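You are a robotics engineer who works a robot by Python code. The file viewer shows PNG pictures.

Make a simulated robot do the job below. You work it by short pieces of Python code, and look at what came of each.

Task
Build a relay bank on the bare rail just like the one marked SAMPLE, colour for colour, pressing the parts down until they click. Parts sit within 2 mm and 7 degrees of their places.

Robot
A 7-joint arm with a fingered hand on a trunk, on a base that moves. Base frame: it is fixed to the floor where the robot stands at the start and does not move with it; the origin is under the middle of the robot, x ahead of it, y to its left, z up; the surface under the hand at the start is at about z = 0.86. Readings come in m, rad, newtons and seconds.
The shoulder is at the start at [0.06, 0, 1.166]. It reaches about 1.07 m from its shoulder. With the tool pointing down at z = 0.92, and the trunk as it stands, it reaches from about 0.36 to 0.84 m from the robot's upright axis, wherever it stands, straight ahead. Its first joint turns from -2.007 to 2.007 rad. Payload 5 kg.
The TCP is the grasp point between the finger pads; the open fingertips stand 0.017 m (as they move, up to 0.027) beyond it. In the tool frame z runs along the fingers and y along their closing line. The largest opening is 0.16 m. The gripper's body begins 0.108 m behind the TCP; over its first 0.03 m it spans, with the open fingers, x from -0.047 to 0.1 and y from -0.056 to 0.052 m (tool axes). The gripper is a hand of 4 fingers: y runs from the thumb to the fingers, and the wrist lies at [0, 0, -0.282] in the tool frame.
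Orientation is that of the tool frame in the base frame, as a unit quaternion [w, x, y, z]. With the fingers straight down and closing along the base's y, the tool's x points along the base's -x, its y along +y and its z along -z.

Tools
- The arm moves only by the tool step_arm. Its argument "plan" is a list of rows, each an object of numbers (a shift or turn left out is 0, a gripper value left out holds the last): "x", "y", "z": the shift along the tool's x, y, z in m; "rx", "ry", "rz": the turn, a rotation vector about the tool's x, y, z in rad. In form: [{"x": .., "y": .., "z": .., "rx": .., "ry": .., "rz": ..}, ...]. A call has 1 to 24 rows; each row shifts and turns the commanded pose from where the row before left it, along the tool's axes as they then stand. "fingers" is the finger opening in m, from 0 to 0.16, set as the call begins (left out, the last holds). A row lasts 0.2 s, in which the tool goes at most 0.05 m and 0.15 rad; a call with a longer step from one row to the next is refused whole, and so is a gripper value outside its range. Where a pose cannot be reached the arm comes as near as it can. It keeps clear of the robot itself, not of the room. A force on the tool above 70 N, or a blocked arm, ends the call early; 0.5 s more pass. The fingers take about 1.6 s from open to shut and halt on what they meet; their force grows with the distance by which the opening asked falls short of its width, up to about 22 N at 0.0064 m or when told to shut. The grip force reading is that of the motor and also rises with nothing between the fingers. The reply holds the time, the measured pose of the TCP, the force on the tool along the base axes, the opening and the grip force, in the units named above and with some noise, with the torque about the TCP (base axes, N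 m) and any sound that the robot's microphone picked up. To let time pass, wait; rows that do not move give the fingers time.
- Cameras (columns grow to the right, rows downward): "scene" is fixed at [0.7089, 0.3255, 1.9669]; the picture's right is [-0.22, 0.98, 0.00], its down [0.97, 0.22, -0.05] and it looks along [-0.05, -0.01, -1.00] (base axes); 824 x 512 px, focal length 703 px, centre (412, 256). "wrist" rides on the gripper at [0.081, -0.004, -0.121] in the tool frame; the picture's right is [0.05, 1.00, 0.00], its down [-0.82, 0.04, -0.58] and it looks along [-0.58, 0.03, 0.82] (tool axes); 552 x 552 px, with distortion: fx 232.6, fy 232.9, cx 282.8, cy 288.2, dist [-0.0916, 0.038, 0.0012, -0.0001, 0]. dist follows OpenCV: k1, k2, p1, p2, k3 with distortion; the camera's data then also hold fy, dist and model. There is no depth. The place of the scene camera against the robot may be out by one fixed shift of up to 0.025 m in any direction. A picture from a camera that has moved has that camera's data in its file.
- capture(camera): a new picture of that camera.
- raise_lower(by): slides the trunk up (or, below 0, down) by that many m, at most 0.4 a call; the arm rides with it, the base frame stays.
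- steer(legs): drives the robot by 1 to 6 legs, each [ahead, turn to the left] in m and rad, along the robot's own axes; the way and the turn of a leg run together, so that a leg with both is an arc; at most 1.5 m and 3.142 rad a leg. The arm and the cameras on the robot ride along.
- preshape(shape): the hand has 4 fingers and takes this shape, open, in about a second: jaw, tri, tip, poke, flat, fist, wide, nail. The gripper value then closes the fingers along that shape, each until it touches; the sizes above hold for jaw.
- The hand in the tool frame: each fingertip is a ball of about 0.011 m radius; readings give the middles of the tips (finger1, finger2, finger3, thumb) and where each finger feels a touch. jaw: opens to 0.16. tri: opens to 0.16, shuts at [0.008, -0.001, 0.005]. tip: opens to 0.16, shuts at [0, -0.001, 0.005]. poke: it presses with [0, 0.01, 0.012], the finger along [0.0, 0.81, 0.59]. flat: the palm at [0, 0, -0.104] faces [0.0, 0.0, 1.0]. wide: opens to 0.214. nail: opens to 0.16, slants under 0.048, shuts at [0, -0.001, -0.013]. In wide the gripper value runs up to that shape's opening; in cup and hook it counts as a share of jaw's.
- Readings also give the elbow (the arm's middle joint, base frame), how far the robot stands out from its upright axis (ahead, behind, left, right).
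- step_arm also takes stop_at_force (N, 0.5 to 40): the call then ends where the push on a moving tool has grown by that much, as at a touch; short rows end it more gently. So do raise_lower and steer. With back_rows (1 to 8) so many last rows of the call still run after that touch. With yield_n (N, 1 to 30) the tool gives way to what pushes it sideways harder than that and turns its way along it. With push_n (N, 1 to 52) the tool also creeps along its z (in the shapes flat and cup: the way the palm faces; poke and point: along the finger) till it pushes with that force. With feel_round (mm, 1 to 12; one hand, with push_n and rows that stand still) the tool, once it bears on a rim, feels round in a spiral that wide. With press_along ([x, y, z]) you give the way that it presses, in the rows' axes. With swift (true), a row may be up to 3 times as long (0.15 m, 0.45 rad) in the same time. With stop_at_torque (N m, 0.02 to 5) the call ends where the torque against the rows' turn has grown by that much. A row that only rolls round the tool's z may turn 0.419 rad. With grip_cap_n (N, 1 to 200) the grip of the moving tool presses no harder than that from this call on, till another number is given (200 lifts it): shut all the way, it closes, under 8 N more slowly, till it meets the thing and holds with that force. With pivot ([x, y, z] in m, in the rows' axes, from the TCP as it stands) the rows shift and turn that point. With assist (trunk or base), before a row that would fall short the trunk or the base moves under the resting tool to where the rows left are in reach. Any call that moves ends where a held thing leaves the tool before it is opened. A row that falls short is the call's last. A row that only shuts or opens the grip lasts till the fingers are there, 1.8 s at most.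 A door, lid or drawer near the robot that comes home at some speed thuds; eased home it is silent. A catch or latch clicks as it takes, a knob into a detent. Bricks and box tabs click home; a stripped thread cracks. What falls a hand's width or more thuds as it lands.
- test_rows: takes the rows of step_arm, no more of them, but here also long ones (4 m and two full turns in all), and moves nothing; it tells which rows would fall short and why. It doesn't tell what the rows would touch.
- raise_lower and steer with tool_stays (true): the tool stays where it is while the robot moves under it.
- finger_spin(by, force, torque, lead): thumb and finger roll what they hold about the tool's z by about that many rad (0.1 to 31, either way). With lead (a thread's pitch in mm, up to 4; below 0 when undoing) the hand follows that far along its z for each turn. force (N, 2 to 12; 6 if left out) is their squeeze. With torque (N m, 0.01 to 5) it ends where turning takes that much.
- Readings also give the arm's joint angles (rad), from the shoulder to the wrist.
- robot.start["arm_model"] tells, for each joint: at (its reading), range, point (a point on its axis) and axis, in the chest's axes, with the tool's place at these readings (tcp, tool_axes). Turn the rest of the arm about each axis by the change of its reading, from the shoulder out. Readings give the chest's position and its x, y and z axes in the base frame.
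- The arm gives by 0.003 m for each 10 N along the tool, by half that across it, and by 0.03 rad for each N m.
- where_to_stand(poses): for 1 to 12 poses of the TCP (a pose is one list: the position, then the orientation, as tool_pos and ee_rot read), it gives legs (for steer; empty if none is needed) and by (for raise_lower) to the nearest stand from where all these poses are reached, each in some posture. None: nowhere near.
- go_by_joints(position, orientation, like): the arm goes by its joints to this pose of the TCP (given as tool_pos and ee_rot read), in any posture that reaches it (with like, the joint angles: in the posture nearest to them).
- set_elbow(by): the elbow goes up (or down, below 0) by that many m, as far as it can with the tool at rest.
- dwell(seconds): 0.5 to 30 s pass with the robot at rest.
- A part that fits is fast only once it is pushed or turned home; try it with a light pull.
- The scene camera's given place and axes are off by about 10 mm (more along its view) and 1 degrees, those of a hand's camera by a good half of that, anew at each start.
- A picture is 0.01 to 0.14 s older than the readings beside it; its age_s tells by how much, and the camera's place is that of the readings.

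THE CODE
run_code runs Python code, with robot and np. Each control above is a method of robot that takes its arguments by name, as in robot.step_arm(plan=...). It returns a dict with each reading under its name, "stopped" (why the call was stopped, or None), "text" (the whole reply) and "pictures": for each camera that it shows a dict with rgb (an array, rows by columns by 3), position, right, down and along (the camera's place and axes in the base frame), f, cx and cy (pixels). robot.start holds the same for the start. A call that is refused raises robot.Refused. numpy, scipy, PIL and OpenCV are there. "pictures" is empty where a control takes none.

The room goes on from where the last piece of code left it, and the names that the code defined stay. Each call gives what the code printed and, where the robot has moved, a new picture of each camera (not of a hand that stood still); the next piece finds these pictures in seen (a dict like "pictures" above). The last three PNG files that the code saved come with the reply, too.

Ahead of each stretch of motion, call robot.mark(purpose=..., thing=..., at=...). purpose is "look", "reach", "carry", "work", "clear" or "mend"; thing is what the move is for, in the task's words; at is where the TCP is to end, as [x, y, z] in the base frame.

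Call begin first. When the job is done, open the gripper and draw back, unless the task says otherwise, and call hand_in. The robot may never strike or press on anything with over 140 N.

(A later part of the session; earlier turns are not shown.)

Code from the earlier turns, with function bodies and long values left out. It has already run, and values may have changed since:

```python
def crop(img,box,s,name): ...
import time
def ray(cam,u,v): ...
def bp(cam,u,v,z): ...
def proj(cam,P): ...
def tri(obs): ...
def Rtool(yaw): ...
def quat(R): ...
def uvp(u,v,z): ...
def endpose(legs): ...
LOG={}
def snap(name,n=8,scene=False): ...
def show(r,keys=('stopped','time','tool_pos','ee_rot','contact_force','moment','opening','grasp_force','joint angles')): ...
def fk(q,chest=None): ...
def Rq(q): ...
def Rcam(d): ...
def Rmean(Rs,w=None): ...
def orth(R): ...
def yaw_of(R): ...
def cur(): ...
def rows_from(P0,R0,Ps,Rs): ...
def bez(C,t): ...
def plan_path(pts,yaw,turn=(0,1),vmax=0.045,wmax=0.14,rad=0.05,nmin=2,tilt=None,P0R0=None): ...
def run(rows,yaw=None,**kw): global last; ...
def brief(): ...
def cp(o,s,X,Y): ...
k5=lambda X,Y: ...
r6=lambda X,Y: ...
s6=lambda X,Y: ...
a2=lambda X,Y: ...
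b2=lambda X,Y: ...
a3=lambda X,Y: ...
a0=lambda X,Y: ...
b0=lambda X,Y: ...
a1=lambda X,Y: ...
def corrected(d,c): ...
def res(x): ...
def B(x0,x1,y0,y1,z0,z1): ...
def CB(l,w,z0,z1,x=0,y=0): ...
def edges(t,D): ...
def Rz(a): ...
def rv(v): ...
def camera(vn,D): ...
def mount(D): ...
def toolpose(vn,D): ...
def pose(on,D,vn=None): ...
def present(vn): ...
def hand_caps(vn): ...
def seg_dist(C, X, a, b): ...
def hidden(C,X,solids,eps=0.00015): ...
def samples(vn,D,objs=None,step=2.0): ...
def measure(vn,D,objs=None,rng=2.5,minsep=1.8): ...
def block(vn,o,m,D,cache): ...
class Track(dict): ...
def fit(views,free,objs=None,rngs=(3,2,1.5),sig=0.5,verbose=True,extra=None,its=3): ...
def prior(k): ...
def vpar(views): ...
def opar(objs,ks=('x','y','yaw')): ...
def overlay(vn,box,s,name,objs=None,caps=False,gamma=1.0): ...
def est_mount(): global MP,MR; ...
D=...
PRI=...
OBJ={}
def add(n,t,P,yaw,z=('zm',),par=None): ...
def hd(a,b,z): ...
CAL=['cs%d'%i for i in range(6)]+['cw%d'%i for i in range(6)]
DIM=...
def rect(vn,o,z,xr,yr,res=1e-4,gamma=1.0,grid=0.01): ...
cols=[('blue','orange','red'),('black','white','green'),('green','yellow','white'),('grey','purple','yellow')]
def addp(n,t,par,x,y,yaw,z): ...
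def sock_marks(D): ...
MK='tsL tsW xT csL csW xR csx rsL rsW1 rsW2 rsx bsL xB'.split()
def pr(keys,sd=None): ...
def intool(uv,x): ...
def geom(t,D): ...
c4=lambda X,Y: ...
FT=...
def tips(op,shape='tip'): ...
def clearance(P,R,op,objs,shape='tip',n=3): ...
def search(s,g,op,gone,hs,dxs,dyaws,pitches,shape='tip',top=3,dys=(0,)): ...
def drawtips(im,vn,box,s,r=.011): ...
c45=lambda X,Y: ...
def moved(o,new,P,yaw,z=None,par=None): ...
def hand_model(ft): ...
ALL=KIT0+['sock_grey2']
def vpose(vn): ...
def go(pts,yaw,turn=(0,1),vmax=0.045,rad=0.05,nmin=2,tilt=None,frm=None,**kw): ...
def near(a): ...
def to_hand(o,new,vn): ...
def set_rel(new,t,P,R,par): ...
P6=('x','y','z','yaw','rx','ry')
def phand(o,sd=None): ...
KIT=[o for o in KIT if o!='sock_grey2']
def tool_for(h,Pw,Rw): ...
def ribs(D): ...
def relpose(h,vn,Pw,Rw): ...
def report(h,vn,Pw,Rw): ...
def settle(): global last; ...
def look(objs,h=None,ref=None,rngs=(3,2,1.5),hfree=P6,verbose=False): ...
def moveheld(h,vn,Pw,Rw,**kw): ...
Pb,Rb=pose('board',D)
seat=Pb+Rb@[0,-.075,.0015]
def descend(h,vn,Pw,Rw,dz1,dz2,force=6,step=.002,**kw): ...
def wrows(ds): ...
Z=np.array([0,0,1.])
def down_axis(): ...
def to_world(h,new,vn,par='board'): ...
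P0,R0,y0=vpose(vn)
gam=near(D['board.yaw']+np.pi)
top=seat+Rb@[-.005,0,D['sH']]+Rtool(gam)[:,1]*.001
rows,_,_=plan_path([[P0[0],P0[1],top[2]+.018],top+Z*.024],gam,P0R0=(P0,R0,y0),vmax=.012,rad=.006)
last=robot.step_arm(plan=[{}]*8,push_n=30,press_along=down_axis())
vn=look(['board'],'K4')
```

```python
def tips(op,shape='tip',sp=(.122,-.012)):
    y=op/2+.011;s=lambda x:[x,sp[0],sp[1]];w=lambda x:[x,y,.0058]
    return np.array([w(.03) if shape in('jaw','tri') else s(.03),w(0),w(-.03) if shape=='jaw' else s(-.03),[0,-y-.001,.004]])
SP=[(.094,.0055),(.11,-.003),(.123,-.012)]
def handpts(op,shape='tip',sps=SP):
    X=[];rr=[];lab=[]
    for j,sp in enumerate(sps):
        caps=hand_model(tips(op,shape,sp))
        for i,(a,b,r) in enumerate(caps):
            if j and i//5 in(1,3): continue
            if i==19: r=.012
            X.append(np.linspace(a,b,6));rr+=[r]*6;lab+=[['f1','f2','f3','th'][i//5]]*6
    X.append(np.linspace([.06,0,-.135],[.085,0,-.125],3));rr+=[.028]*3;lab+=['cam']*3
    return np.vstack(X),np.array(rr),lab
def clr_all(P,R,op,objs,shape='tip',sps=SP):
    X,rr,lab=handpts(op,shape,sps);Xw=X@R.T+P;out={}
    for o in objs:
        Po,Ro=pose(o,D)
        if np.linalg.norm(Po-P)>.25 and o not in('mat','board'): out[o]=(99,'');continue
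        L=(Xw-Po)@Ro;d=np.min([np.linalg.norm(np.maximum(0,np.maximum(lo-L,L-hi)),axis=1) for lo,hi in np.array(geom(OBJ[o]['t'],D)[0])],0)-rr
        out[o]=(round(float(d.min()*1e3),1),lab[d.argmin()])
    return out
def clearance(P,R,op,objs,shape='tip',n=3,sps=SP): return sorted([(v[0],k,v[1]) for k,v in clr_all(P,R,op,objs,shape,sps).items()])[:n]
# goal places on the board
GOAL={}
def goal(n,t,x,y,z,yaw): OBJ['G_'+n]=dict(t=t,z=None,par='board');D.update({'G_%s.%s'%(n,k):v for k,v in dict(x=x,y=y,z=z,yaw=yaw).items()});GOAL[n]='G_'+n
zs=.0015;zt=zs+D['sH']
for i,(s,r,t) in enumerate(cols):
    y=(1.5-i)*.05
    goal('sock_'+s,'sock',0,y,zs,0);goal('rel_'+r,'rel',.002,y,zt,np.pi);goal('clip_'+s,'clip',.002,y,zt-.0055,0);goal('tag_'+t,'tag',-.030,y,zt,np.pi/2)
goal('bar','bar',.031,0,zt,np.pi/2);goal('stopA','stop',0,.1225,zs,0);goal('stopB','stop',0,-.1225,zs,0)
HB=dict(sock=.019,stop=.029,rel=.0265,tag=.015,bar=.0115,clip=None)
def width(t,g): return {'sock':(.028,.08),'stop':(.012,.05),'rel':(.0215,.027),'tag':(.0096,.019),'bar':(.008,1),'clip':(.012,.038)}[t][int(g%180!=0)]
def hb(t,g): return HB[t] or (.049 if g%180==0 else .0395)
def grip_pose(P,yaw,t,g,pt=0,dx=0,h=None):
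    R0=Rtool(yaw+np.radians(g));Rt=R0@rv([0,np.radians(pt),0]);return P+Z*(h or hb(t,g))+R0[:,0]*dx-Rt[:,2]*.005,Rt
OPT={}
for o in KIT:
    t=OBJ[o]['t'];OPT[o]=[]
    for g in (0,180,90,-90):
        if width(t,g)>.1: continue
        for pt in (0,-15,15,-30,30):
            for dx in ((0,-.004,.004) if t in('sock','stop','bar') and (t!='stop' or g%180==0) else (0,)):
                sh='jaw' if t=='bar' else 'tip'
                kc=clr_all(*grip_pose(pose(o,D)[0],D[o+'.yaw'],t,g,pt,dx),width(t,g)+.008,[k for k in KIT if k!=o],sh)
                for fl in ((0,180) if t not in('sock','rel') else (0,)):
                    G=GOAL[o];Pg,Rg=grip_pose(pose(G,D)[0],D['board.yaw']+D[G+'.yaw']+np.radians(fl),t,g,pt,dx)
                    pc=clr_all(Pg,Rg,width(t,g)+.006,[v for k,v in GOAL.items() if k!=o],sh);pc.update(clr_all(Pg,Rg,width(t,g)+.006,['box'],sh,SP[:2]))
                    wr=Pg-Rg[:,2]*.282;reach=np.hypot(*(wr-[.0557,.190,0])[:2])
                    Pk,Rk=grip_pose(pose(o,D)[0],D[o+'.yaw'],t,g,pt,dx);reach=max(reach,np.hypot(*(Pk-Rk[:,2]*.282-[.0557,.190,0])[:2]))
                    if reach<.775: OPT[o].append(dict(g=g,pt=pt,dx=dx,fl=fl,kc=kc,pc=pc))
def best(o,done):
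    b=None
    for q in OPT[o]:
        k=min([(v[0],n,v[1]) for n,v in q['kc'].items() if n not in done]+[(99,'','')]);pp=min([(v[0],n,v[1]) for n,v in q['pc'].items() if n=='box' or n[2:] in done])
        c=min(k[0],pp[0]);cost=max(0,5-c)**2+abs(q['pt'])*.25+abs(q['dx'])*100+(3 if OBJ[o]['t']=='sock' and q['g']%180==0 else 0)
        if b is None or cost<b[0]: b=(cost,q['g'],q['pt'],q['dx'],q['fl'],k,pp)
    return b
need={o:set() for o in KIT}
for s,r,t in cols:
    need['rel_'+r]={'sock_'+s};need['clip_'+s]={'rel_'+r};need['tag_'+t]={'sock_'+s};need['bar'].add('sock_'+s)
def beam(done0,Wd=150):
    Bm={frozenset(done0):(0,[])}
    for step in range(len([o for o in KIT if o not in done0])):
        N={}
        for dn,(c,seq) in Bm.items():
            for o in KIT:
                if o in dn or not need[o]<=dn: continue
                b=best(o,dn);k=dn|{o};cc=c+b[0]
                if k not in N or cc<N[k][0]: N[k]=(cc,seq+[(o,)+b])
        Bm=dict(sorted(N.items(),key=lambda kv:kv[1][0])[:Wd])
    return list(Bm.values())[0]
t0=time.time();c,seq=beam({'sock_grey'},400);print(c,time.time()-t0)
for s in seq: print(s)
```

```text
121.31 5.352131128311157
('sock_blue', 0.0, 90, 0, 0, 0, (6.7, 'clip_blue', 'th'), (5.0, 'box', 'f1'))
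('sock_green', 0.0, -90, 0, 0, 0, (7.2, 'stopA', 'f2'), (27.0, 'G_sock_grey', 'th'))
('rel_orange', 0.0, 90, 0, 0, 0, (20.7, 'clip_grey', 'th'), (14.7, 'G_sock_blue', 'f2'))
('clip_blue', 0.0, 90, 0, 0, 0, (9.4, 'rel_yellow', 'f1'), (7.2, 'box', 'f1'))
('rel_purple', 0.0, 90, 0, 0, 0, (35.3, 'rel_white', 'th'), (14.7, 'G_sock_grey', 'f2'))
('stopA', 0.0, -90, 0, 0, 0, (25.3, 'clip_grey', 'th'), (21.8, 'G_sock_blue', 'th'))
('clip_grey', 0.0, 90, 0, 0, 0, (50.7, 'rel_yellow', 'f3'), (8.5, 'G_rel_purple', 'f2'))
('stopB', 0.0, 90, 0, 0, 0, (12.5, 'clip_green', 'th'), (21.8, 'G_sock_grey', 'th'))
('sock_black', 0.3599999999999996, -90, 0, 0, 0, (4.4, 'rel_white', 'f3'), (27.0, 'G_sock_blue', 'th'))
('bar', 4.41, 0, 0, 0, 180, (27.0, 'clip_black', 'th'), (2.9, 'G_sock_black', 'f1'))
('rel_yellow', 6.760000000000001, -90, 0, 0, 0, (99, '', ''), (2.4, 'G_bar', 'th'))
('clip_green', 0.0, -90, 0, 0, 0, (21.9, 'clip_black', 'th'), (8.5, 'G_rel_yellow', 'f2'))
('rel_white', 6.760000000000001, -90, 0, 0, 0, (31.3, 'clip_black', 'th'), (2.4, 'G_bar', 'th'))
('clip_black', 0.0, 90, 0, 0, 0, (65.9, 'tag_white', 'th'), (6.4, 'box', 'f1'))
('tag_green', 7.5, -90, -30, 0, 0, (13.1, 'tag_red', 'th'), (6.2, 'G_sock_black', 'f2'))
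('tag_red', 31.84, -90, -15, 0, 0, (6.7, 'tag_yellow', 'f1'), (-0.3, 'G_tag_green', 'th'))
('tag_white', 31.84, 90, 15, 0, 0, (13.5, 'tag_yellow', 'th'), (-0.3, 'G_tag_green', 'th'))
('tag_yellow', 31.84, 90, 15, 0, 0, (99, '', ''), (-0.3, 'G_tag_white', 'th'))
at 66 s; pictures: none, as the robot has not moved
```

```python
a,b=intool((228,284),.014),intool((151,323),.016);c,d=intool((364,287),.012),intool((422,337),.012)
a2_,b2_=intool((248,284),.014),intool((177,320),.016);c2,d2=intool((340,284),.012),intool((396,333),.012)
print(a,b,c,d,a2_,b2_,c2,d2)
FT['t']=np.vstack([[.0116,-a2_[1]+.001,a2_[2],-b2_[1]+.001,b2_[2]],[.023,-a[1]+.001,a[2],-b[1]+.001,b[2]],FT['t'][1:]])
FT['f']=np.vstack([[.008,c2[1]-.002,c2[2],d2[1]-.002,d2[2]],[.0228,c[1]-.002,c[2],d[1]-.002,d[2]],FT['f'][1:]])
def build_opts():
  global OPT
  OPT={}
  for o in KIT:
    t=OBJ[o]['t'];OPT[o]=[]
    for g in (0,180,90,-90):
        if width(t,g)>.1: continue
        for pt in (0,-15,15,-25,25):
            if pt and t in('sock','bar','stop'): continue
            for dx in ((0,-.004,.004) if t in('sock','stop','bar') and (t!='stop' or g%180==0) else (0,)):
                sh='jaw' if t=='bar' else 'tip'
                kc=clr_all(*grip_pose(pose(o,D)[0],D[o+'.yaw'],t,g,pt,dx),width(t,g)+.008,[k for k in KIT if k!=o],sh)
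                for fl in ((0,180) if t not in('sock','rel') else (0,)):
                    G=GOAL[o];Pg,Rg=grip_pose(pose(G,D)[0],D['board.yaw']+D[G+'.yaw']+np.radians(fl),t,g,pt,dx)
                    pc=clr_all(Pg,Rg,width(t,g)+.003,[v for k,v in GOAL.items() if k!=o],sh);pc.update(clr_all(Pg,Rg,width(t,g)+.006,['box'],sh,SP))
                    if pc['box'][0]<3: pc['box']=(2.5,'soft')
                    wr=Pg-Rg[:,2]*.282;reach=np.hypot(*(wr-[.0557,.190,0])[:2])
                    Pk,Rk=grip_pose(pose(o,D)[0],D[o+'.yaw'],t,g,pt,dx);reach=max(reach,np.hypot(*(Pk-Rk[:,2]*.282-[.0557,.190,0])[:2]))
                    kc2={k:v for k,v in kc.items() if v[0]<6};pc2={k:v for k,v in pc.items() if v[0]<6 or k=='box'}
                    if reach<.775: OPT[o].append(dict(g=g,pt=pt,dx=dx,fl=fl,kc=kc2,pc=pc2))
HB.update(tag=.016,rel=.0275)
build_opts()
t0=time.time();c,seq=beam({'sock_grey'},20000);print(c,time.time()-t0)
for s in seq: print(s)
def evalseq(names):
    dn={'sock_grey'};tot=0
    for o in names:
        b=best(o,dn);print(o,b);dn.add(o);tot+=b[0]
    print('total',tot)
base=['stopB','sock_black','sock_green','sock_blue','bar']
evalseq(base+['rel_orange','rel_white','rel_yellow','rel_purple','clip_blue','clip_black','clip_green','clip_grey','tag_green','tag_white','tag_red','tag_yellow','stopA'])
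evalseq(base+['stopA','tag_red','tag_green','tag_white','tag_yellow','rel_white','rel_yellow','rel_orange','rel_purple','clip_blue','clip_black','clip_green','clip_grey'])
```

```text
[ 0.014  -0.0315 -0.0204] [ 0.016  -0.0567 -0.0536] [ 0.012   0.0432 -0.0146] [ 0.012   0.0589 -0.0521] [ 0.014  -0.0211 -0.0196] [ 0.016  -0.0468 -0.0511] [ 0.012   0.0298 -0.0127] [ 0.012   0.0476 -0.05  ]
57.56999999999999 5.46623420715332
('sock_green', 0.0, -90, 0, 0, 0, (99, '', ''), (37.8, 'box', 'th'))
('sock_blue', 6.25, 90, 0, 0, 0, (99, '', ''), (2.5, 'box', 'soft'))
('rel_yellow', 0.0, 90, 0, 0, 0, (99, '', ''), (62.2, 'box', 'th'))
('clip_green', 0.0, -90, 0, 0, 0, (99, '', ''), (65.0, 'box', 'th'))
('tag_white', 0.0899999999999999, -90, 0, 0, 180, (4.7, 'stopB', 'th'), (77.4, 'box', 'th'))
('stopB', 0.0, -90, 0, 0, 0, (5.4, 'tag_yellow', 'f3'), (90.9, 'box', 'th'))
('rel_orange', 0.0, 90, 0, 0, 0, (99, '', ''), (63.6, 'box', 'th'))
('clip_blue', 0.0, 90, 0, 0, 180, (99, '', ''), (66.3, 'box', 'th'))
('rel_purple', 0.0, 90, 0, 0, 0, (99, '', ''), (72.4, 'box', 'th'))
('sock_black', 0.3599999999999996, -90, 0, 0, 0, (4.4, 'rel_white', 'f3'), (38.6, 'box', 'th'))
('bar', 18.889999999999997, 0, 0, 0.004, 180, (99, '', ''), (0.7, 'G_rel_yellow', 'th'))
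('rel_white', 5.76, 90, 0, 0, 0, (99, '', ''), (2.6, 'G_bar', 'f2'))
('clip_black', 0.0, 90, 0, 0, 180, (99, '', ''), (65.7, 'box', 'th'))
('tag_green', 9.04, -90, -15, 0, 0, (99, '', ''), (2.7, 'G_clip_blue', 'f2'))
('stopA', 0.0, 90, 0, 0, 180, (99, '', ''), (56.6, 'box', 'th'))
('clip_grey', 0.0, 90, 0, 0, 0, (99, '', ''), (6.7, 'box', 'f3'))
('tag_red', 8.59, -90, -15, 0, 0, (99, '', ''), (2.8, 'G_tag_green', 'th'))
('tag_yellow', 8.59, 90, 15, 0, 0, (99, '', ''), (2.8, 'G_tag_white', 'th'))
stopB (121.0, -90, 0, 0, 0, (-6.0, 'clip_green', 'f1'), (90.9, 'box', 'th'))
sock_black (2.36, -90, 0, -0.004, 0, (3.6, 'rel_purple', 'f1'), (38.5, 'box', 'th'))
sock_green (0.0, -90, 0, 0, 0, (99, '', ''), (37.8, 'box', 'th'))
sock_blue (6.25, 90, 0, 0, 0, (99, '', ''), (2.5, 'box', 'soft'))
bar (9.0, 0, 0, 0, 180, (99, '', ''), (2.0, 'G_sock_black', 'f1'))
rel_orange (5.76, 90, 0, 0, 0, (99, '', ''), (2.6, 'G_bar', 'f2'))
rel_white (5.76, 90, 0, 0, 0, (99, '', ''), (2.6, 'G_bar', 'f2'))
rel_yellow (5.76, 90, 0, 0, 0, (99, '', ''), (2.6, 'G_bar', 'f2'))
rel_purple (19.75, 90, 15, 0, 0, (1.0, 'clip_blue', 'th'), (2.6, 'G_bar', 'f2'))
clip_blue (0.0, 90, 0, 0, 180, (99, '', ''), (66.3, 'box', 'th'))
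clip_black (0.0, 90, 0, 0, 180, (99, '', ''), (65.7, 'box', 'th'))
clip_green (0.0, 90, 0, 0, 180, (99, '', ''), (65.0, 'box', 'th'))
clip_grey (11.559999999999999, 0, 0, 0, 180, (99, '', ''), (1.6, 'G_rel_purple', 'f2'))
tag_green (6.25, -90, -25, 0, 0, (99, '', ''), (30.9, 'box', 'cam'))
tag_white (9.51, 90, 15, 0, 0, (99, '', ''), (2.6, 'G_stopB', 'f1'))
tag_red (8.59, -90, -15, 0, 0, (99, '', ''), (2.8, 'G_tag_green', 'th'))
tag_yellow (8.59, 90, 15, 0, 0, (99, '', ''), (2.8, 'G_tag_white', 'th'))
stopA (0.0, 90, 0, 0, 180, (99, '', ''), (56.6, 'box', 'th'))
total 220.14
stopB (121.0, -90, 0, 0, 0, (-6.0, 'clip_green', 'f1'), (90.9, 'box', 'th'))
sock_black (2.36, -90, 0, -0.004, 0, (3.6, 'rel_purple', 'f1'), (38.5, 'box', 'th'))
sock_green (0.0, -90, 0, 0, 0, (99, '', ''), (37.8, 'box', 'th'))
sock_blue (6.25, 90, 0, 0, 0, (99, '', ''), (2.5, 'box', 'soft'))
bar (9.0, 0, 0, 0, 180, (99, '', ''), (2.0, 'G_sock_black', 'f1'))
stopA (0.0, -90, 0, 0, 0, (99, '', ''), (56.6, 'box', 'th'))
tag_red (0.0, -90, 0, 0, 0, (99, '', ''), (78.0, 'box', 'th'))
tag_green (0.6399999999999997, 180, 0, 0, 0, (99, '', ''), (4.2, 'G_sock_black', 'f2'))
tag_white (1.2100000000000002, 180, 0, 0, 0, (3.9, 'clip_green', 'th'), (4.2, 'G_sock_green', 'f2'))
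tag_yellow (0.6399999999999997, 0, 0, 0, 180, (99, '', ''), (4.2, 'G_sock_grey', 'f2'))
rel_white (38.440000000000005, 180, 0, 0, 0, (-1.2, 'rel_purple', 'f2'), (88.3, 'box', 'f1'))
rel_yellow (37.209999999999994, 0, 0, 0, 0, (-1.1, 'rel_orange', 'f2'), (0.5, 'G_rel_white', 'th'))
rel_orange (20.25, 180, 0, 0, 0, (3.4, 'rel_purple', 'th'), (0.5, 'G_rel_white', 'th'))
rel_purple (90.25, 90, 0, 0, 0, (-0.6, 'clip_blue', 'th'), (-4.5, 'G_tag_yellow', 'th'))
clip_blue (9.0, 90, 0, 0, 180, (99, '', ''), (2.0, 'G_tag_red', 'th'))
clip_black (9.0, 90, 0, 0, 180, (99, '', ''), (2.0, 'G_tag_green', 'th'))
clip_green (9.0, 90, 0, 0, 180, (99, '', ''), (2.0, 'G_tag_white', 'th'))
clip_grey (9.0, 90, 0, 0, 180, (99, '', ''), (2.0, 'G_tag_yellow', 'th'))
total 363.25
at 66 s; pictures: none, as the robot has not moved
```

```python
def hb(t,g): return (.0215 if (t=='sock' and g%180==0) else HB[t]) or (.049 if g%180==0 else .0395)
P,_=pose('sock_black',D)
for g in (0,180):
  for dx in (-.006,-.004,-.002,0,.002,.004):
    print(g,dx,clearance(*grip_pose(P,D['sock_black.yaw'],'sock',g,0,dx),.036,[k for k in KIT if k not in('sock_black',)]))
P,_=pose('stopB',D)
for g in (0,180,90,-90):
  r=[]
  for pt in (-30,-20,-10,0,10,20,30):
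    for dx in ((-.012,-.008,-.004,0,.004,.008,.012) if g%180==0 else (0,)):
      c=clearance(*grip_pose(P,D['stopB.yaw'],'stop',g,pt,dx,.031),width('stop',g)+.008,[k for k in KIT if k not in('stopB','sock_green','sock_blue')],n=2);r.append((c[0][0],pt,dx,c))
  print('stopB',g,sorted(r)[-2:])
```

```text
0 -0.006 [(-11.0, 'clip_grey', 'f3'), (-11.0, 'sock_green', 'f1'), (10.6, 'clip_blue', 'f2')]
0 -0.004 [(-11.0, 'clip_grey', 'f3'), (-11.0, 'sock_green', 'f1'), (12.6, 'clip_blue', 'f2')]
0 -0.002 [(-11.0, 'clip_grey', 'f3'), (-9.7, 'sock_green', 'f1'), (14.6, 'clip_blue', 'f2')]
0 0 [(-11.0, 'clip_grey', 'f3'), (-7.7, 'sock_green', 'f1'), (16.6, 'clip_blue', 'f2')]
0 0.002 [(-11.0, 'clip_grey', 'f3'), (-5.7, 'sock_green', 'f1'), (17.6, 'stopA', 'f3')]
0 0.004 [(-9.8, 'clip_grey', 'f3'), (-3.7, 'sock_green', 'f1'), (17.7, 'stopA', 'f3')]
180 -0.006 [(0.5, 'tag_white', 'f1'), (7.2, 'tag_red', 'f3'), (12.0, 'tag_green', 'f3')]
180 -0.004 [(-1.0, 'tag_white', 'f1'), (5.7, 'tag_red', 'f3'), (11.2, 'tag_green', 'f3')]
180 -0.002 [(-2.3, 'tag_white', 'f1'), (4.3, 'tag_red', 'f3'), (10.5, 'tag_green', 'f3')]
180 0 [(-3.2, 'tag_white', 'f1'), (3.0, 'tag_red', 'f3'), (10.0, 'tag_green', 'f3')]
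180 0.002 [(-3.8, 'tag_white', 'f1'), (2.0, 'tag_red', 'f3'), (9.7, 'tag_green', 'f3')]
180 0.004 [(-4.0, 'tag_white', 'f1'), (1.1, 'tag_red', 'f3'), (9.6, 'tag_green', 'f3')]
stopB 0 [(-4.3, -10, 0.008, [(-4.3, 'rel_white', 'f2'), (-2.1, 'sock_black', 'th')]), (-4.1, -30, 0.004, [(-4.1, 'rel_white', 'f2'), (-2.4, 'clip_black', 'f3')])]
stopB 180 [(0.2, -30, -0.004, [(0.2, 'tag_red', 'f1'), (0.7, 'rel_white', 'th')]), (0.6, -20, -0.004, [(0.6, 'rel_white', 'th'), (0.8, 'sock_black', 'f2')])]
stopB 90 [(-4.9, 20, 0, [(-4.9, 'rel_purple', 'f3'), (-3.7, 'clip_blue', 'f1')]), (-2.5, 10, 0, [(-2.5, 'rel_purple', 'f3'), (-2.4, 'clip_blue', 'f1')])]
stopB -90 [(-1.0, -30, 0, [(-1.0, 'clip_green', 'f2'), (14.6, 'rel_white', 'th')]), (0.1, -20, 0, [(0.1, 'clip_green', 'f1'), (16.1, 'tag_white', 'f2')])]
at 66 s; pictures: none, as the robot has not moved
```

```python
PLACED=['K4'];PRI.update({k:(D[k],.0002) for k in []})
def world(): return KIT+PLACED+['mat','board']
def unload_row():
    F=np.array(last['contact_force']);return wrows([F*np.array([.00025,.00025,.0005])]) if np.linalg.norm(F)>4 else []
def pathclear(Ps,Ys,op,objs,tilt=None,shape='tip',skip=0):
    r=[(clearance(P,Rtool(y)@rv(tilt if tilt is not None else [0,0,0]),op,objs,shape,n=1)[0],i) for i,(P,y) in enumerate(zip(Ps,Ys)) if i>=skip]
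    return min(r)
def quality(vn,o):
    m=measure(vn,D,[o],1.5).get(o);S=samples(vn,D,[o]).get(o)
    if m is None: return 0,0,9
    r=block(vn,o,m,D,{});good=(np.abs(r)<.6)&(m['w']>.14)
    return len(S['t']),round(float(good.sum()/len(S['t'])),2),round(float(np.median(np.abs(r))),2)
CUR={}
def approach(o,label,g,gam0,pt=0,dx=0,h=None,hover=.04,zt=.975,op=None,shape='tip',first=None,open_first=None):
    t=OBJ[o]['t'];P,_=pose(o,D);Pg,Rg=grip_pose(P,D[o+'.yaw'],t,g,pt,dx,h)
    gam=D[o+'.yaw']+np.radians(g);gam+=2*np.pi*np.round((np.radians(gam0)-gam)/(2*np.pi));op=op or width(t,g)+.010
    CUR.update(o=o,label=label,g=g,pt=pt,dx=dx,h=h,gam=gam,op=op,t=t,shape=shape)
    P0=cur()[0];pts=([[P0[0],P0[1],zt]] if zt-P0[2]>.004 else [])+[[Pg[0],Pg[1],max(zt,Pg[2]+hover+.005)],Pg+Z*hover]
    rows,Ps,Ys=plan_path(pts,gam,turn=(.08,.92),tilt=[0,np.radians(pt),0])
    print('rows',len(rows),'path clearance',pathclear(Ps,Ys,op,KIT+PLACED+['box'],shape=shape,skip=2))
    robot.mark(purpose='reach',thing=label,at=[round(float(x),4) for x in Pg])
    run(unload_row()+rows,gam,fingers=op);brief();settle()
    return check_part()
def check_part():
    o=CUR['o'];vn=look(KIT+['mat']);P0=pose(o,D)[0];y0=D[o+'.yaw']
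    sd=fit([vn],opar([o]),objs=[o],rngs=(2,1.5),verbose=False)
    d=pose(o,D)[0]-P0;q=quality(vn,o);print(o,'moved',np.round(d*1e3,2),round(np.degrees(D[o+'.yaw']-y0),2),'quality',q,'tips',last['fingertips']);CUR['vn']=vn
    return np.linalg.norm(d)<.002 and q[1]>.4
ok=approach('sock_green','green socket',-90,-155)
print(ok);overlay(CUR['vn'],(130,150,450,380),4,'a.png');
```

```text
rows 16 path clearance ((19.2, 'stopA', 'f2'), 15)
t 69.8 P [0.7227 0.4582 0.938 ] yaw -155.50 tilt [-0.0016 -0.0026] F [-0.5, -0.2, 0.5]  M [0.02, 0.02, -0.03] op 0.0903 g 0.0 j [-0.059, 1.011, -0.325, 1.005, -0.096, 1.382, 0.993]  
    ["joints allow a turn about the tool's z of: [2.793, -4.363]"]
w18 view corr [-1.72 -0.77 -1.04  1.21 -0.16 -0.11]
sock_green moved [0.05 0.1  0.  ] -0.39 quality (246, 0.87, 0.19) tips [[0.0302, 0.1211, -0.0126], [0.0, 0.0551, 0.0068], [-0.0302, 0.125, -0.0149], [-0.0002, -0.0571, 0.0042]]
True
at 70 s; pictures: scene, wrist, a.png
```

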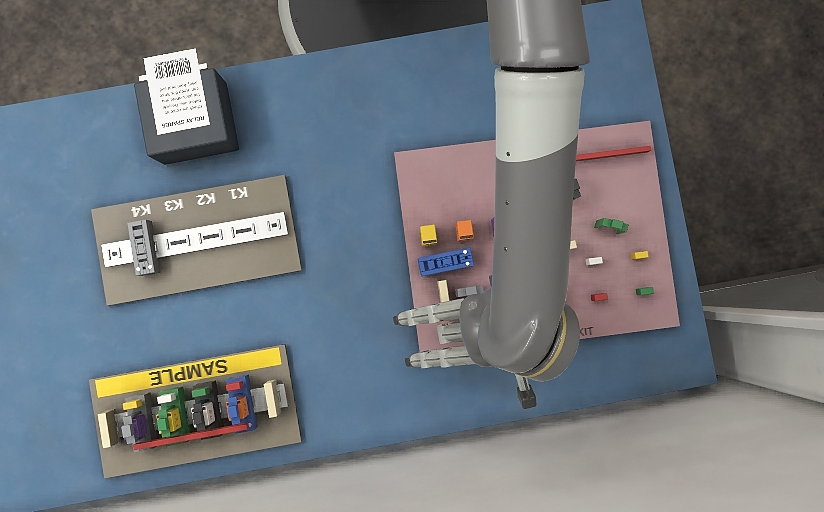

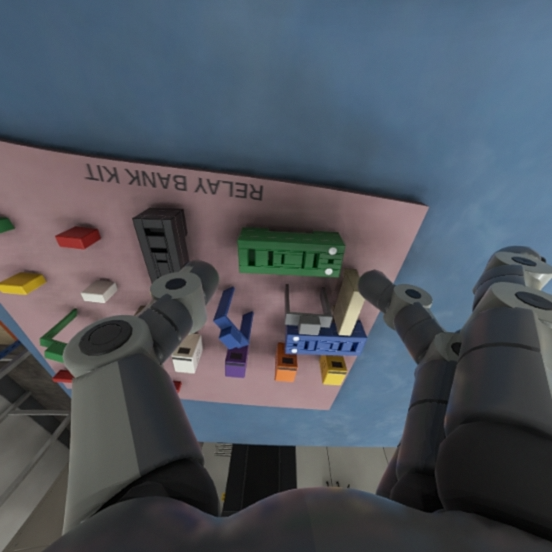

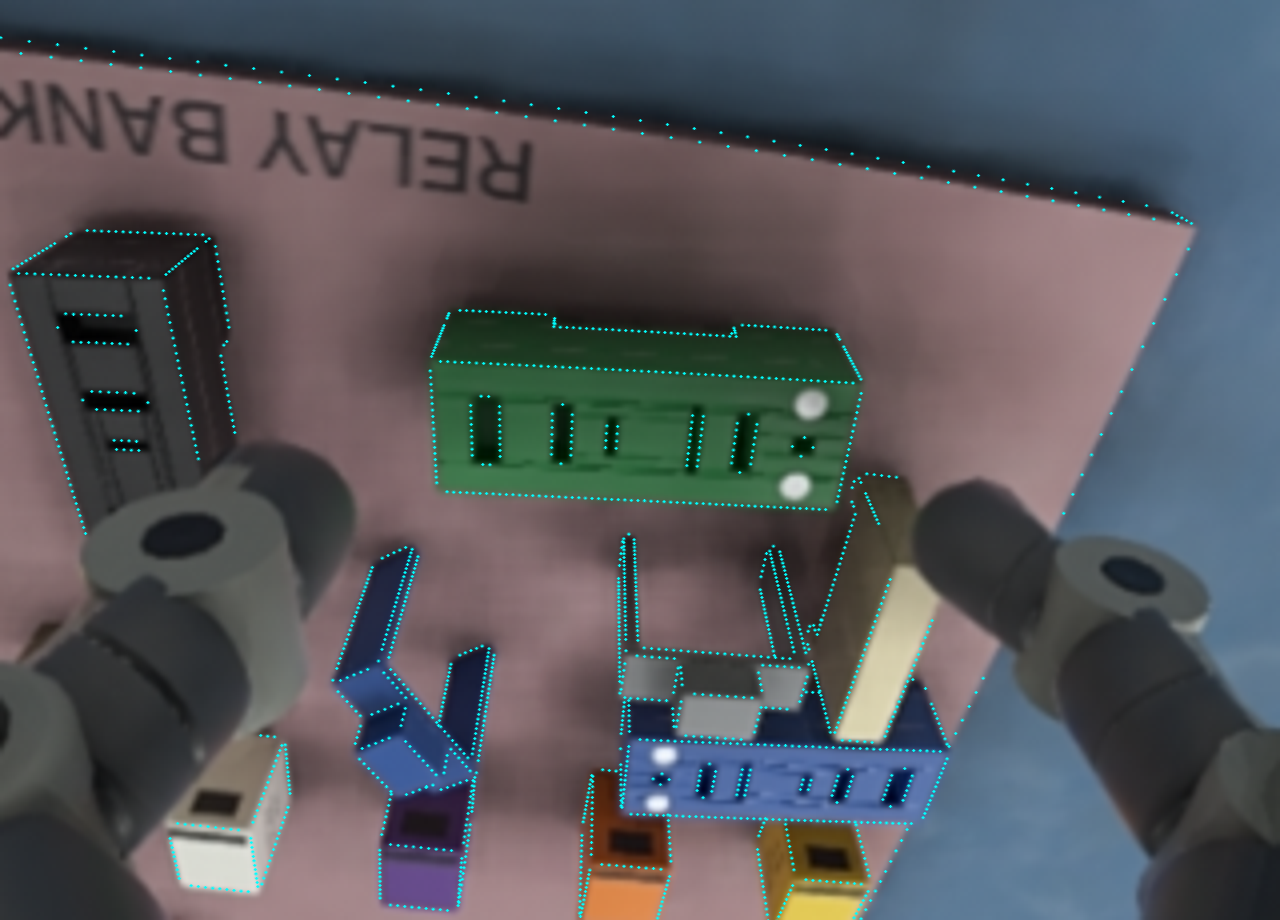

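```python
est_mount()
for k in ['w6','w7','w8']: LOG[k]['objs']=[o for o in LOG[k]['objs'] if o!='h1']
def add_mask_for(vn,o):
    pass
VW=['s0','w0','w1','w2','w3','w4','w5','w16','w17','w18']
LOG['w16']['objs']=['board'];LOG['w17']['objs']=['board','K4']
sd=fit(VW,opar(ALL+['mat','board'])+opar(['K4'],P6)+CAL+vpar(VW)+DIM+MK,rngs=(2,1.5));pr(CAL+DIM+MK);print(pose('board',D)[0],np.degrees(D['board.yaw']));phand('K4',sd)
for k in VW[1:]: print(k,np.round([D[q]*1e3 for q in vpar([k])],1))
```

```text
[ 0.0805 -0.0044 -0.1211] [0.0011 0.0014 0.0008] 20
s0 2129 med 0.18; w0 406 med 0.15; w1 111 med 0.12; w2 1357 med 0.18; w3 1650 med 0.14; w4 1179 med 0.19; w5 1340 med 0.17; w16 424 med 0.13; w17 560 med 0.13; w18 1551 med 0.16; 
{'cs0': -1.28, 'cs1': 0.07, 'cs2': 16.61, 'cs3': -3.76, 'cs4': 15.2, 'cs5': 2.98, 'cw0': -4.34, 'cw1': -1.88, 'cw2': -1.41, 'cw3': 3.13, 'cw4': 3.04, 'cw5': -0.81, 'sL': 80.01, 'sW': 27.88, 'sH': 26.21, 'snw': 36.74, 'snh': 6.49, 'rL': 27.08, 'rW': 21.39, 'rH': 32.82, 'tL': 19.06, 'tW': 9.32, 'tH': 21.09, 'bL': 165.82, 'bW': 7.64, 'bH': 13.21, 'eL': 49.66, 'eW': 11.7, 'eH': 35.85, 'enw': 36.57, 'enh': 6.74, 'cL': 37.67, 'cW': 11.69, 'cH': 43.65, 'ch': 40.92, 'cT': 2.53, 'ckL': 15.66, 'ckW': 11.59, 'ckH': 53.41, 'mL': 321.02, 'mW': 400.86, 'mT': 13.48, 'oL': 149.53, 'oW': 299.99, 'oT': 6.78, 'aL': 34.73, 'aW': 280.14, 'aH': 7.69, 'pitch': 50.1, 'ey': 122.45, 'dL': 5.76, 'dW': 23.83, 'dW2': 7.59, 'zm': 874.83, 'zb': 871.32, 'tsL': 5.69, 'tsW': 14.69, 'xT': -30.12, 'csL': 3.92, 'csW': 12.83, 'xR': 1.98, 'csx': 17.55, 'rsL': 2.32, 'rsW1': 8.69, 'rsW2': 15.1, 'rsx': 8.02, 'bsL': 4.11, 'xB': 31.0}
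[ 0.6987 -0.0004  0.8713] 22.73933601445759
K4 {'x': 0.23, 'y': -75.12, 'z': 1.82, 'yaw': -0.15, 'rx': 0.31, 'ry': -0.41} [0.17, 0.24, 0.33, 0.2, 0.44, 0.2]
w0 [ 0.1  0.8 -0.2 -0.9  0.2  0. ]
w1 [ 0.1  0.1  0.1 -0.3  0.4  0.3]
w2 [ 0.2  0.2 -0.3 -0.1 -0.5  0.1]
w3 [ 0.5 -0.4  0.5  1.5  0.7  0.2]
w4 [ 0.2  0.3 -0.3  0.1 -0.3  0.8]
w5 [-1.1 -0.8  0.1 -1.2  0.  -0.5]
w16 [-0.   0.4  1.6 -0.4 -0.3 -0.2]
w17 [ 0.1 -0.2 -0.7 -0.2 -0.5 -0.1]
w18 [-0.1 -0.4 -0.8  1.5  0.3 -0.5]
at 70 s; pictures: none, as the robot has not moved
```

```python
D['pitch']=.05;D['ey']=.1225
NH=[2]
def grab(dy=0,fingers=0.0,**kw):
    c=CUR;o=c['o'];Pg,Rg=grip_pose(pose(o,D)[0],D[o+'.yaw'],c['t'],c['g'],c['pt'],c['dx'],c['h']);gam=near(D[o+'.yaw']+np.radians(c['g']))
    Pg=Pg+Rtool(gam)[:,1]*(dy+.0005);P0=vpose(c['vn'])[0]
    go([[Pg[0],Pg[1],Pg[2]+(P0[2]-Pg[2])*.6],Pg],gam,frm=c['vn'],vmax=.011,rad=.006,tilt=[0,np.radians(c['pt']),0],stop_at_force=4)
    if last['stopped']: return False
    run([{}],fingers=fingers,**kw);brief()
    KIT.remove(o);vn=look(KIT+['mat']);h='h%d'%NH[0];NH[0]+=1;to_hand(o,h,vn);LOG[vn]['objs'].append(h);c['h_']=h;c['vn']=vn
    z0=D[h+'.z'];PRI.update({h+'.rx':(D[h+'.rx'],.03),h+'.ry':(D[h+'.ry'],.03)});phand(h)
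    sd=fit([vn],opar([h],P6),objs=[h],rngs=(3,2,1.5),verbose=False);phand(h,sd);print('quality',quality(vn,h),'tips',last['fingertips'])
    return last['opening']>.002
def carry(Pw,Rw,gam0,zt,above=.012,lift=None,turn=(.12,.88),usetilt=True):
    c=CUR;h=c['h_'];Pt,y,tl=tool_for(h,Pw,Rw);y+=2*np.pi*np.round((np.radians(gam0)-y)/(2*np.pi));c.update(Pw=Pw,Rw=Rw)
    robot.mark(purpose='carry',thing=c['label'],at=[round(float(x),4) for x in Pt])
    P0=cur()[0];pts=[[P0[0],P0[1],zt],[Pt[0],Pt[1],zt],Pt+Z*above]
    rows,Ps,Ys=plan_path(pts,y,turn=turn,tilt=tl,rad=.04)
    print('rows',len(rows),'path clearance',pathclear(Ps,Ys,last['opening'],KIT+PLACED+['box'],tilt=tl,shape=c['shape']))
    run(rows,y);brief();settle();return check_held()
def check_held(ref=None):
    c=CUR;vn=look(PLACED+['board'],c['h_'],ref=ref);c['vn']=vn;print('quality',quality(vn,c['h_']));return report(c['h_'],vn,c['Pw'],c['Rw'])
def goalpose(n): return pose(GOAL[n],D)
sd=fit([CUR['vn']],vpar([CUR['vn']]),verbose=False,rngs=(1.5,))
if grab():
    carry(*goalpose('sock_green'),-67,.985)
    overlay(CUR['vn'],(110,130,470,400),3.6,'a.png')
```

```text
t 72.4 P [0.7222 0.4563 0.8991] yaw -155.50 tilt [ 0.0003 -0.0012] F [-0.3, -1.0, 0.0]  M [0.0, -0.02, 0.03] op 0.0903 g 0.1 j [-0.054, 1.054, -0.312, 1.025, -0.061, 1.304, 1.014]  
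    ["joints allow a turn about the tool's z of: [2.618, -4.363]"]
t 73.9 P [0.7224 0.4565 0.899 ] yaw -155.50 tilt [ 0.0006 -0.0005] F [-0.6, 0.2, 0.2] [0.09, 0.08, -0.01] M [0.0, -0.01, -0.01] op 0.0732 g 21.9 j [-0.054, 1.054, -0.312, 1.025, -0.059, 1.302, 1.014]  
    ['touch: [-, [0.0, 0.04, 0.0061], -, [-0.0007, -0.0392, 0.0043]]', "joints allow a turn about the tool's z of: [2.618, -4.363]"]
w19 view corr [-0.97  0.94  0.59  1.04  0.24 -0.06]
h2 {'x': 0.51, 'y': 0.26, 'z': -24.18, 'yaw': 90.0, 'rx': 0.1, 'ry': 0.07} 
h2 {'x': -0.23, 'y': -0.16, 'z': -23.83, 'yaw': 89.21, 'rx': 1.69, 'ry': 0.78} [0.16, 0.12, 0.18, 0.22, 0.24, 0.3]
quality (299, 0.89, 0.23) tips [[0.0294, 0.1105, -0.004], [-0.0001, 0.0478, 0.0061], [-0.0298, 0.1121, -0.004], [-0.0011, -0.0494, 0.0033]]
rows 17 path clearance ((10.0, 'stopA', 'f2'), 0)
t 77.9 P [ 0.7081 -0.0216  0.9067] yaw -66.75 tilt [-0.0116 -0.0242] F [0.5, -0.5, -0.6]  M [-0.01, 0.01, 0.01] op 0.0885 g 22.0 j [0.771, 0.906, -0.031, 1.251, -0.288, 1.124, -1.03]  
    ['touch: [-, [0.0004, 0.0392, 0.0058], -, [0.0003, -0.0398, 0.0037]]', "joints allow a turn about the tool's z of: [5.236, -2.269]"]
h2 {'x': 0.28, 'y': 0.02, 'z': -23.27, 'yaw': 90.28, 'rx': 0.19, 'ry': 0.35} [0.11, 0.09, 0.13, 0.17, 0.18, 0.25]
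w20 view corr [-0.8   1.61  0.94  0.24  2.13 -0.28]
quality (300, 0.87, 0.15)
offset mm [-1.13  0.07 11.52] deg [-1.3  -0.36  0.8 ]
at 78 s; pictures: scene, wrist, a.png
```

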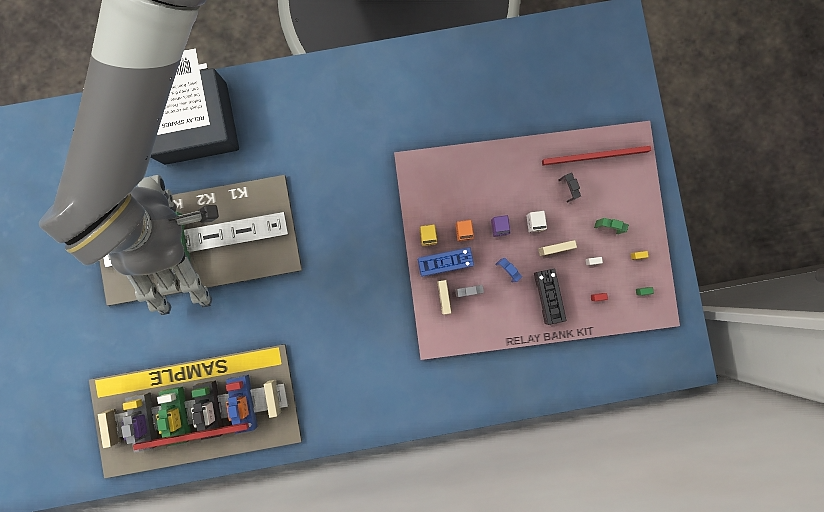

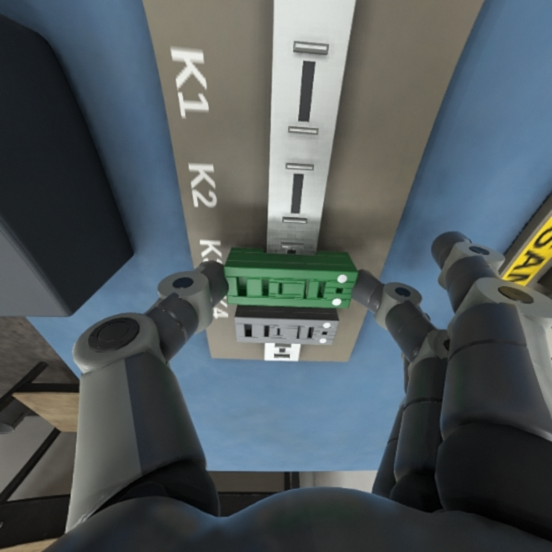

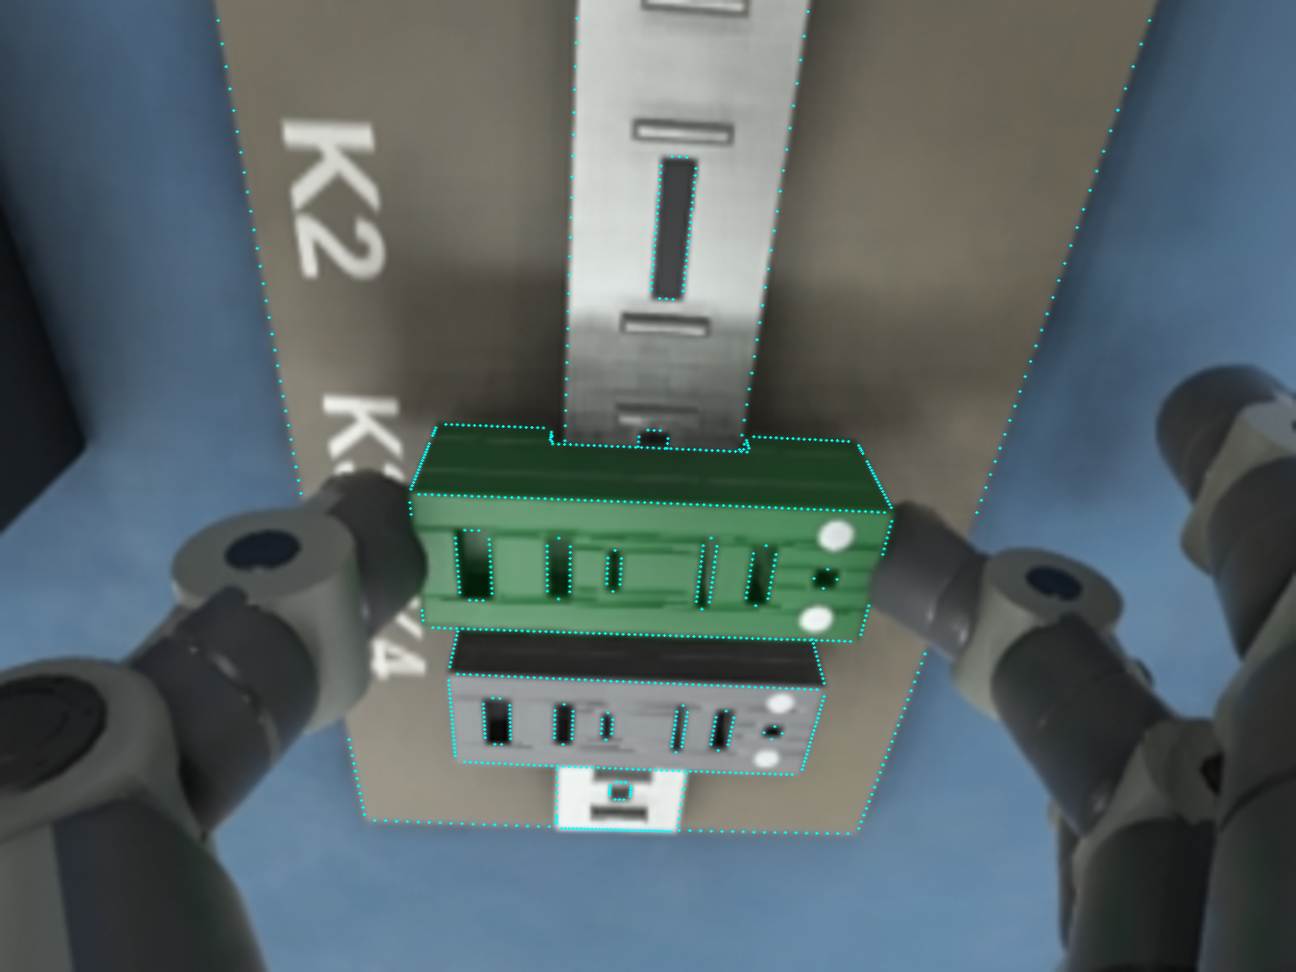

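```python
def touch_down(dz1,dz2,force=5,step=.002):
    c=CUR;robot.mark(purpose='work',thing=c['label'],at=[round(float(x),4) for x in tool_for(c['h_'],c['Pw'],c['Rw'])[0]])
    descend(c['h_'],c['vn'],c['Pw'],c['Rw'],dz1,dz2,force=force,step=step);return check_held()
def press(n,rows=6,**kw):
    global last
    last=robot.step_arm(plan=[{}]*rows,push_n=n,press_along=down_axis(),**kw);brief();return 'snap' in last['text'] or 'click' in last['text']
d,e=touch_down(.008,-.004)
```

```text
t 79.9 P [ 0.71   -0.0225  0.9011] yaw -67.33 tilt [-0.0086 -0.0066] F [-0.1, 0.2, 1.6]  M [0.0, -0.02, 0.02] op 0.0891 g 22.0 j [0.778, 0.93, -0.028, 1.222, -0.286, 1.148, -1.04] STOP stopped in row 5: the force on the tool changed by as much as was asked; the commanded pose now lies on the row's line, as far along as the tool got
    ['touch: [-, [0.0, 0.04, 0.0053], -, [-0.0002, -0.04, 0.0043]]', "joints allow a turn about the tool's z of: [5.236, -2.269]", "stopped in row 5: the force on the tool changed by as much as was asked; the commanded pose now lies on the row's line, as far along as the tool got"]
h2 {'x': 0.23, 'y': 0.32, 'z': -23.02, 'yaw': 90.55, 'rx': 0.35, 'ry': -0.35} [0.12, 0.11, 0.15, 0.2, 0.19, 0.3]
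w21 view corr [-0.55  0.72  2.29 -0.89  1.68 -1.13]
quality (302, 0.86, 0.17)
offset mm [ 0.54 -0.3   5.56] deg [-0.   -0.84  0.59]
at 80 s; pictures: scene, wrist
```

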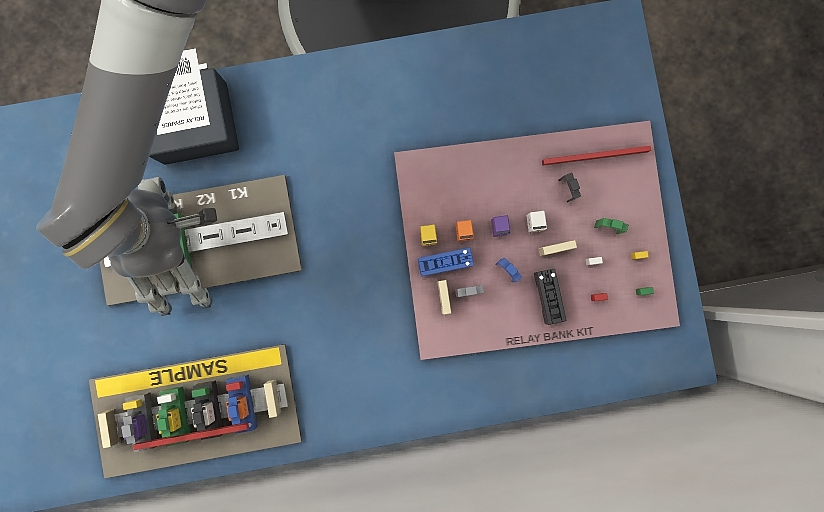

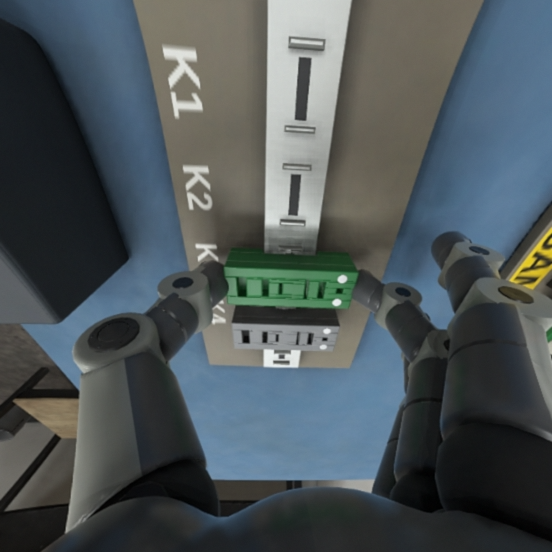

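```python
ok=press(24,7);check_held();print(ok)
```

```text
t 81.5 P [ 0.7094 -0.023   0.8939] yaw -67.38 tilt [-0.011 -0.012] F [-1.7, -0.1, 21.5] [-1.37, -0.27, 14.72] M [-0.04, 0.08, 0.03] op 0.0893 g 22.5 j [0.777, 0.944, -0.028, 1.22, -0.281, 1.129, -1.03]  
    ['touch: [-, [0.0, 0.0399, 0.0052], -, [-0.0002, -0.0406, 0.0034]]', "joints allow a turn about the tool's z of: [5.061, -2.269]", 'heard: snap']
h2 {'x': -0.18, 'y': -0.04, 'z': -20.22, 'yaw': 90.2, 'rx': 0.99, 'ry': 0.33} [0.13, 0.12, 0.15, 0.23, 0.17, 0.33]
w22 view corr [-0.79  0.22  1.58 -0.41  1.4  -0.35]
quality (310, 0.82, 0.2)
offset mm [ 0.51 -0.01  0.31] deg [ 0.33 -0.3   0.22]
True
at 82 s; pictures: scene, wrist
```

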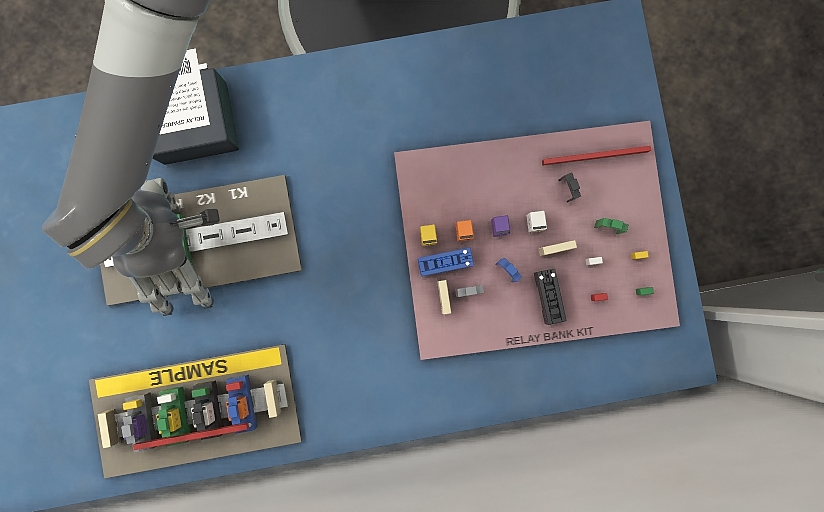

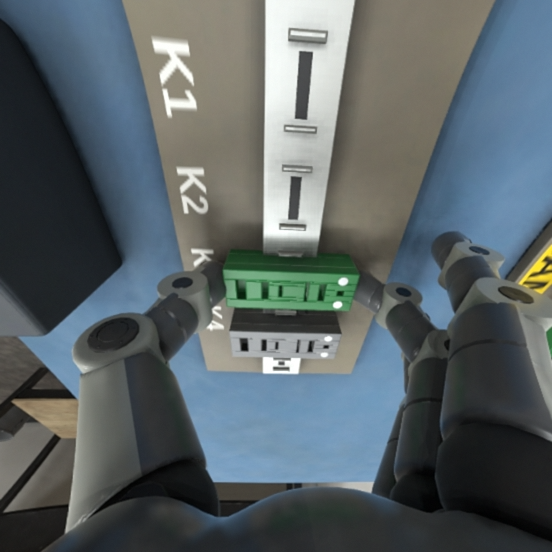

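```python
print(last['fingertips'])
def pullcheck(extra=.003,k=.0005):
    F=np.array(last['contact_force']);d=F*np.array([.00025,.00025,k])+Z*extra;z0=cur()[0][2]
    run(wrows([d*.5,d*.5,d*0,d*0]));brief();return last['mean force'][2]
def placed(name):
    c=CUR;to_world(c['h_'],name,c['vn']);PLACED.append(name);phand(name)
def release(op,up=.05,pause=1,n=3):
    P0=cur()[0];robot.mark(purpose='clear',thing=CUR['label'],at=[round(float(x),4) for x in P0+Z*up])
    w=np.array([1,2,2,1.5,1][:n],float);w/=w.sum()
    run([{}]*pause+wrows([Z*up*k for k in w]),fingers=op);brief();print(last['fingertips'])
placed('K3')
f=pullcheck()
if f<-1.5: release(.10)
```

```text
[[0.0301, 0.0948, 0.0049], [-0.0001, 0.0478, 0.0061], [-0.0299, 0.0951, 0.0038], [-0.0003, -0.0489, 0.0038]]
K3 {'x': 0.51, 'y': -25.01, 'z': 1.81, 'yaw': 0.22, 'rx': 0.33, 'ry': -0.3} 
t 82.4 P [ 0.7102 -0.0231  0.8963] yaw -67.31 tilt [-0.0107 -0.0079] F [3.0, -0.2, -0.3] [2.51, -0.12, -0.33] M [0.04, -0.07, 0.01] op 0.0897 g 21.2 j [0.78, 0.935, -0.026, 1.225, -0.281, 1.134, -1.035]  
    ['touch: [-, [-0.0002, 0.0394, 0.0058], -, [0.0003, -0.0401, 0.0047]]', "joints allow a turn about the tool's z of: [5.236, -2.269]"]
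at 82 s; pictures: scene, wrist
```

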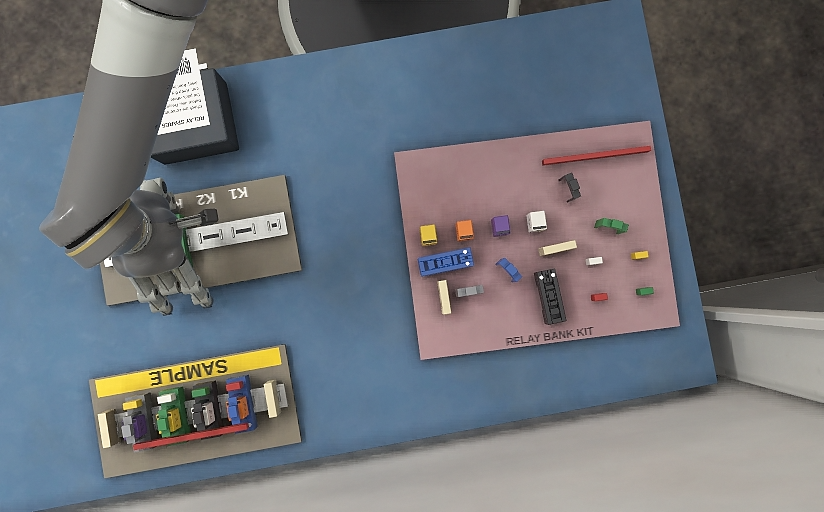

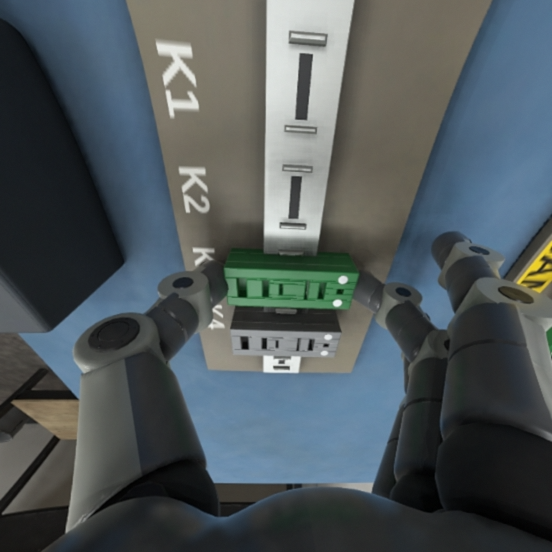

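```python
run(wrows([Z*.004,Z*0,Z*0]));brief()
if last['mean force'][2]<-2: release(.10)
else: check_held()
```

```text
t 83.1 P [ 0.7098 -0.0226  0.8969] yaw -67.39 tilt [-0.0115 -0.0058] F [2.9, -1.9, -7.9] [3.49, -1.3, -6.71] M [0.01, -0.17, -0.04] op 0.0898 g 22.1 j [0.78, 0.93, -0.026, 1.23, -0.279, 1.133, -1.035]  
    ['touch: [-, [-0.0006, 0.0408, 0.006], -, [-0.0003, -0.0395, 0.004]]', "joints allow a turn about the tool's z of: [5.236, -2.269]"]
t 85.7 P [ 0.7086 -0.0214  0.9502] yaw -67.24 tilt [-0.0064 -0.0054] F [0.2, 0.3, -0.2]  M [-0.01, 0.02, 0.0] op 0.0995 g 0.1 j [0.773, 0.864, -0.035, 1.21, -0.314, 1.246, -1.073]  
    ["joints allow a turn about the tool's z of: [5.411, -2.269]"]
[[0.0301, 0.1233, -0.0139], [0.0001, 0.0596, 0.0059], [-0.0298, 0.1215, -0.0103], [0.0001, -0.0619, 0.0052]]
at 86 s; pictures: scene, wrist
```

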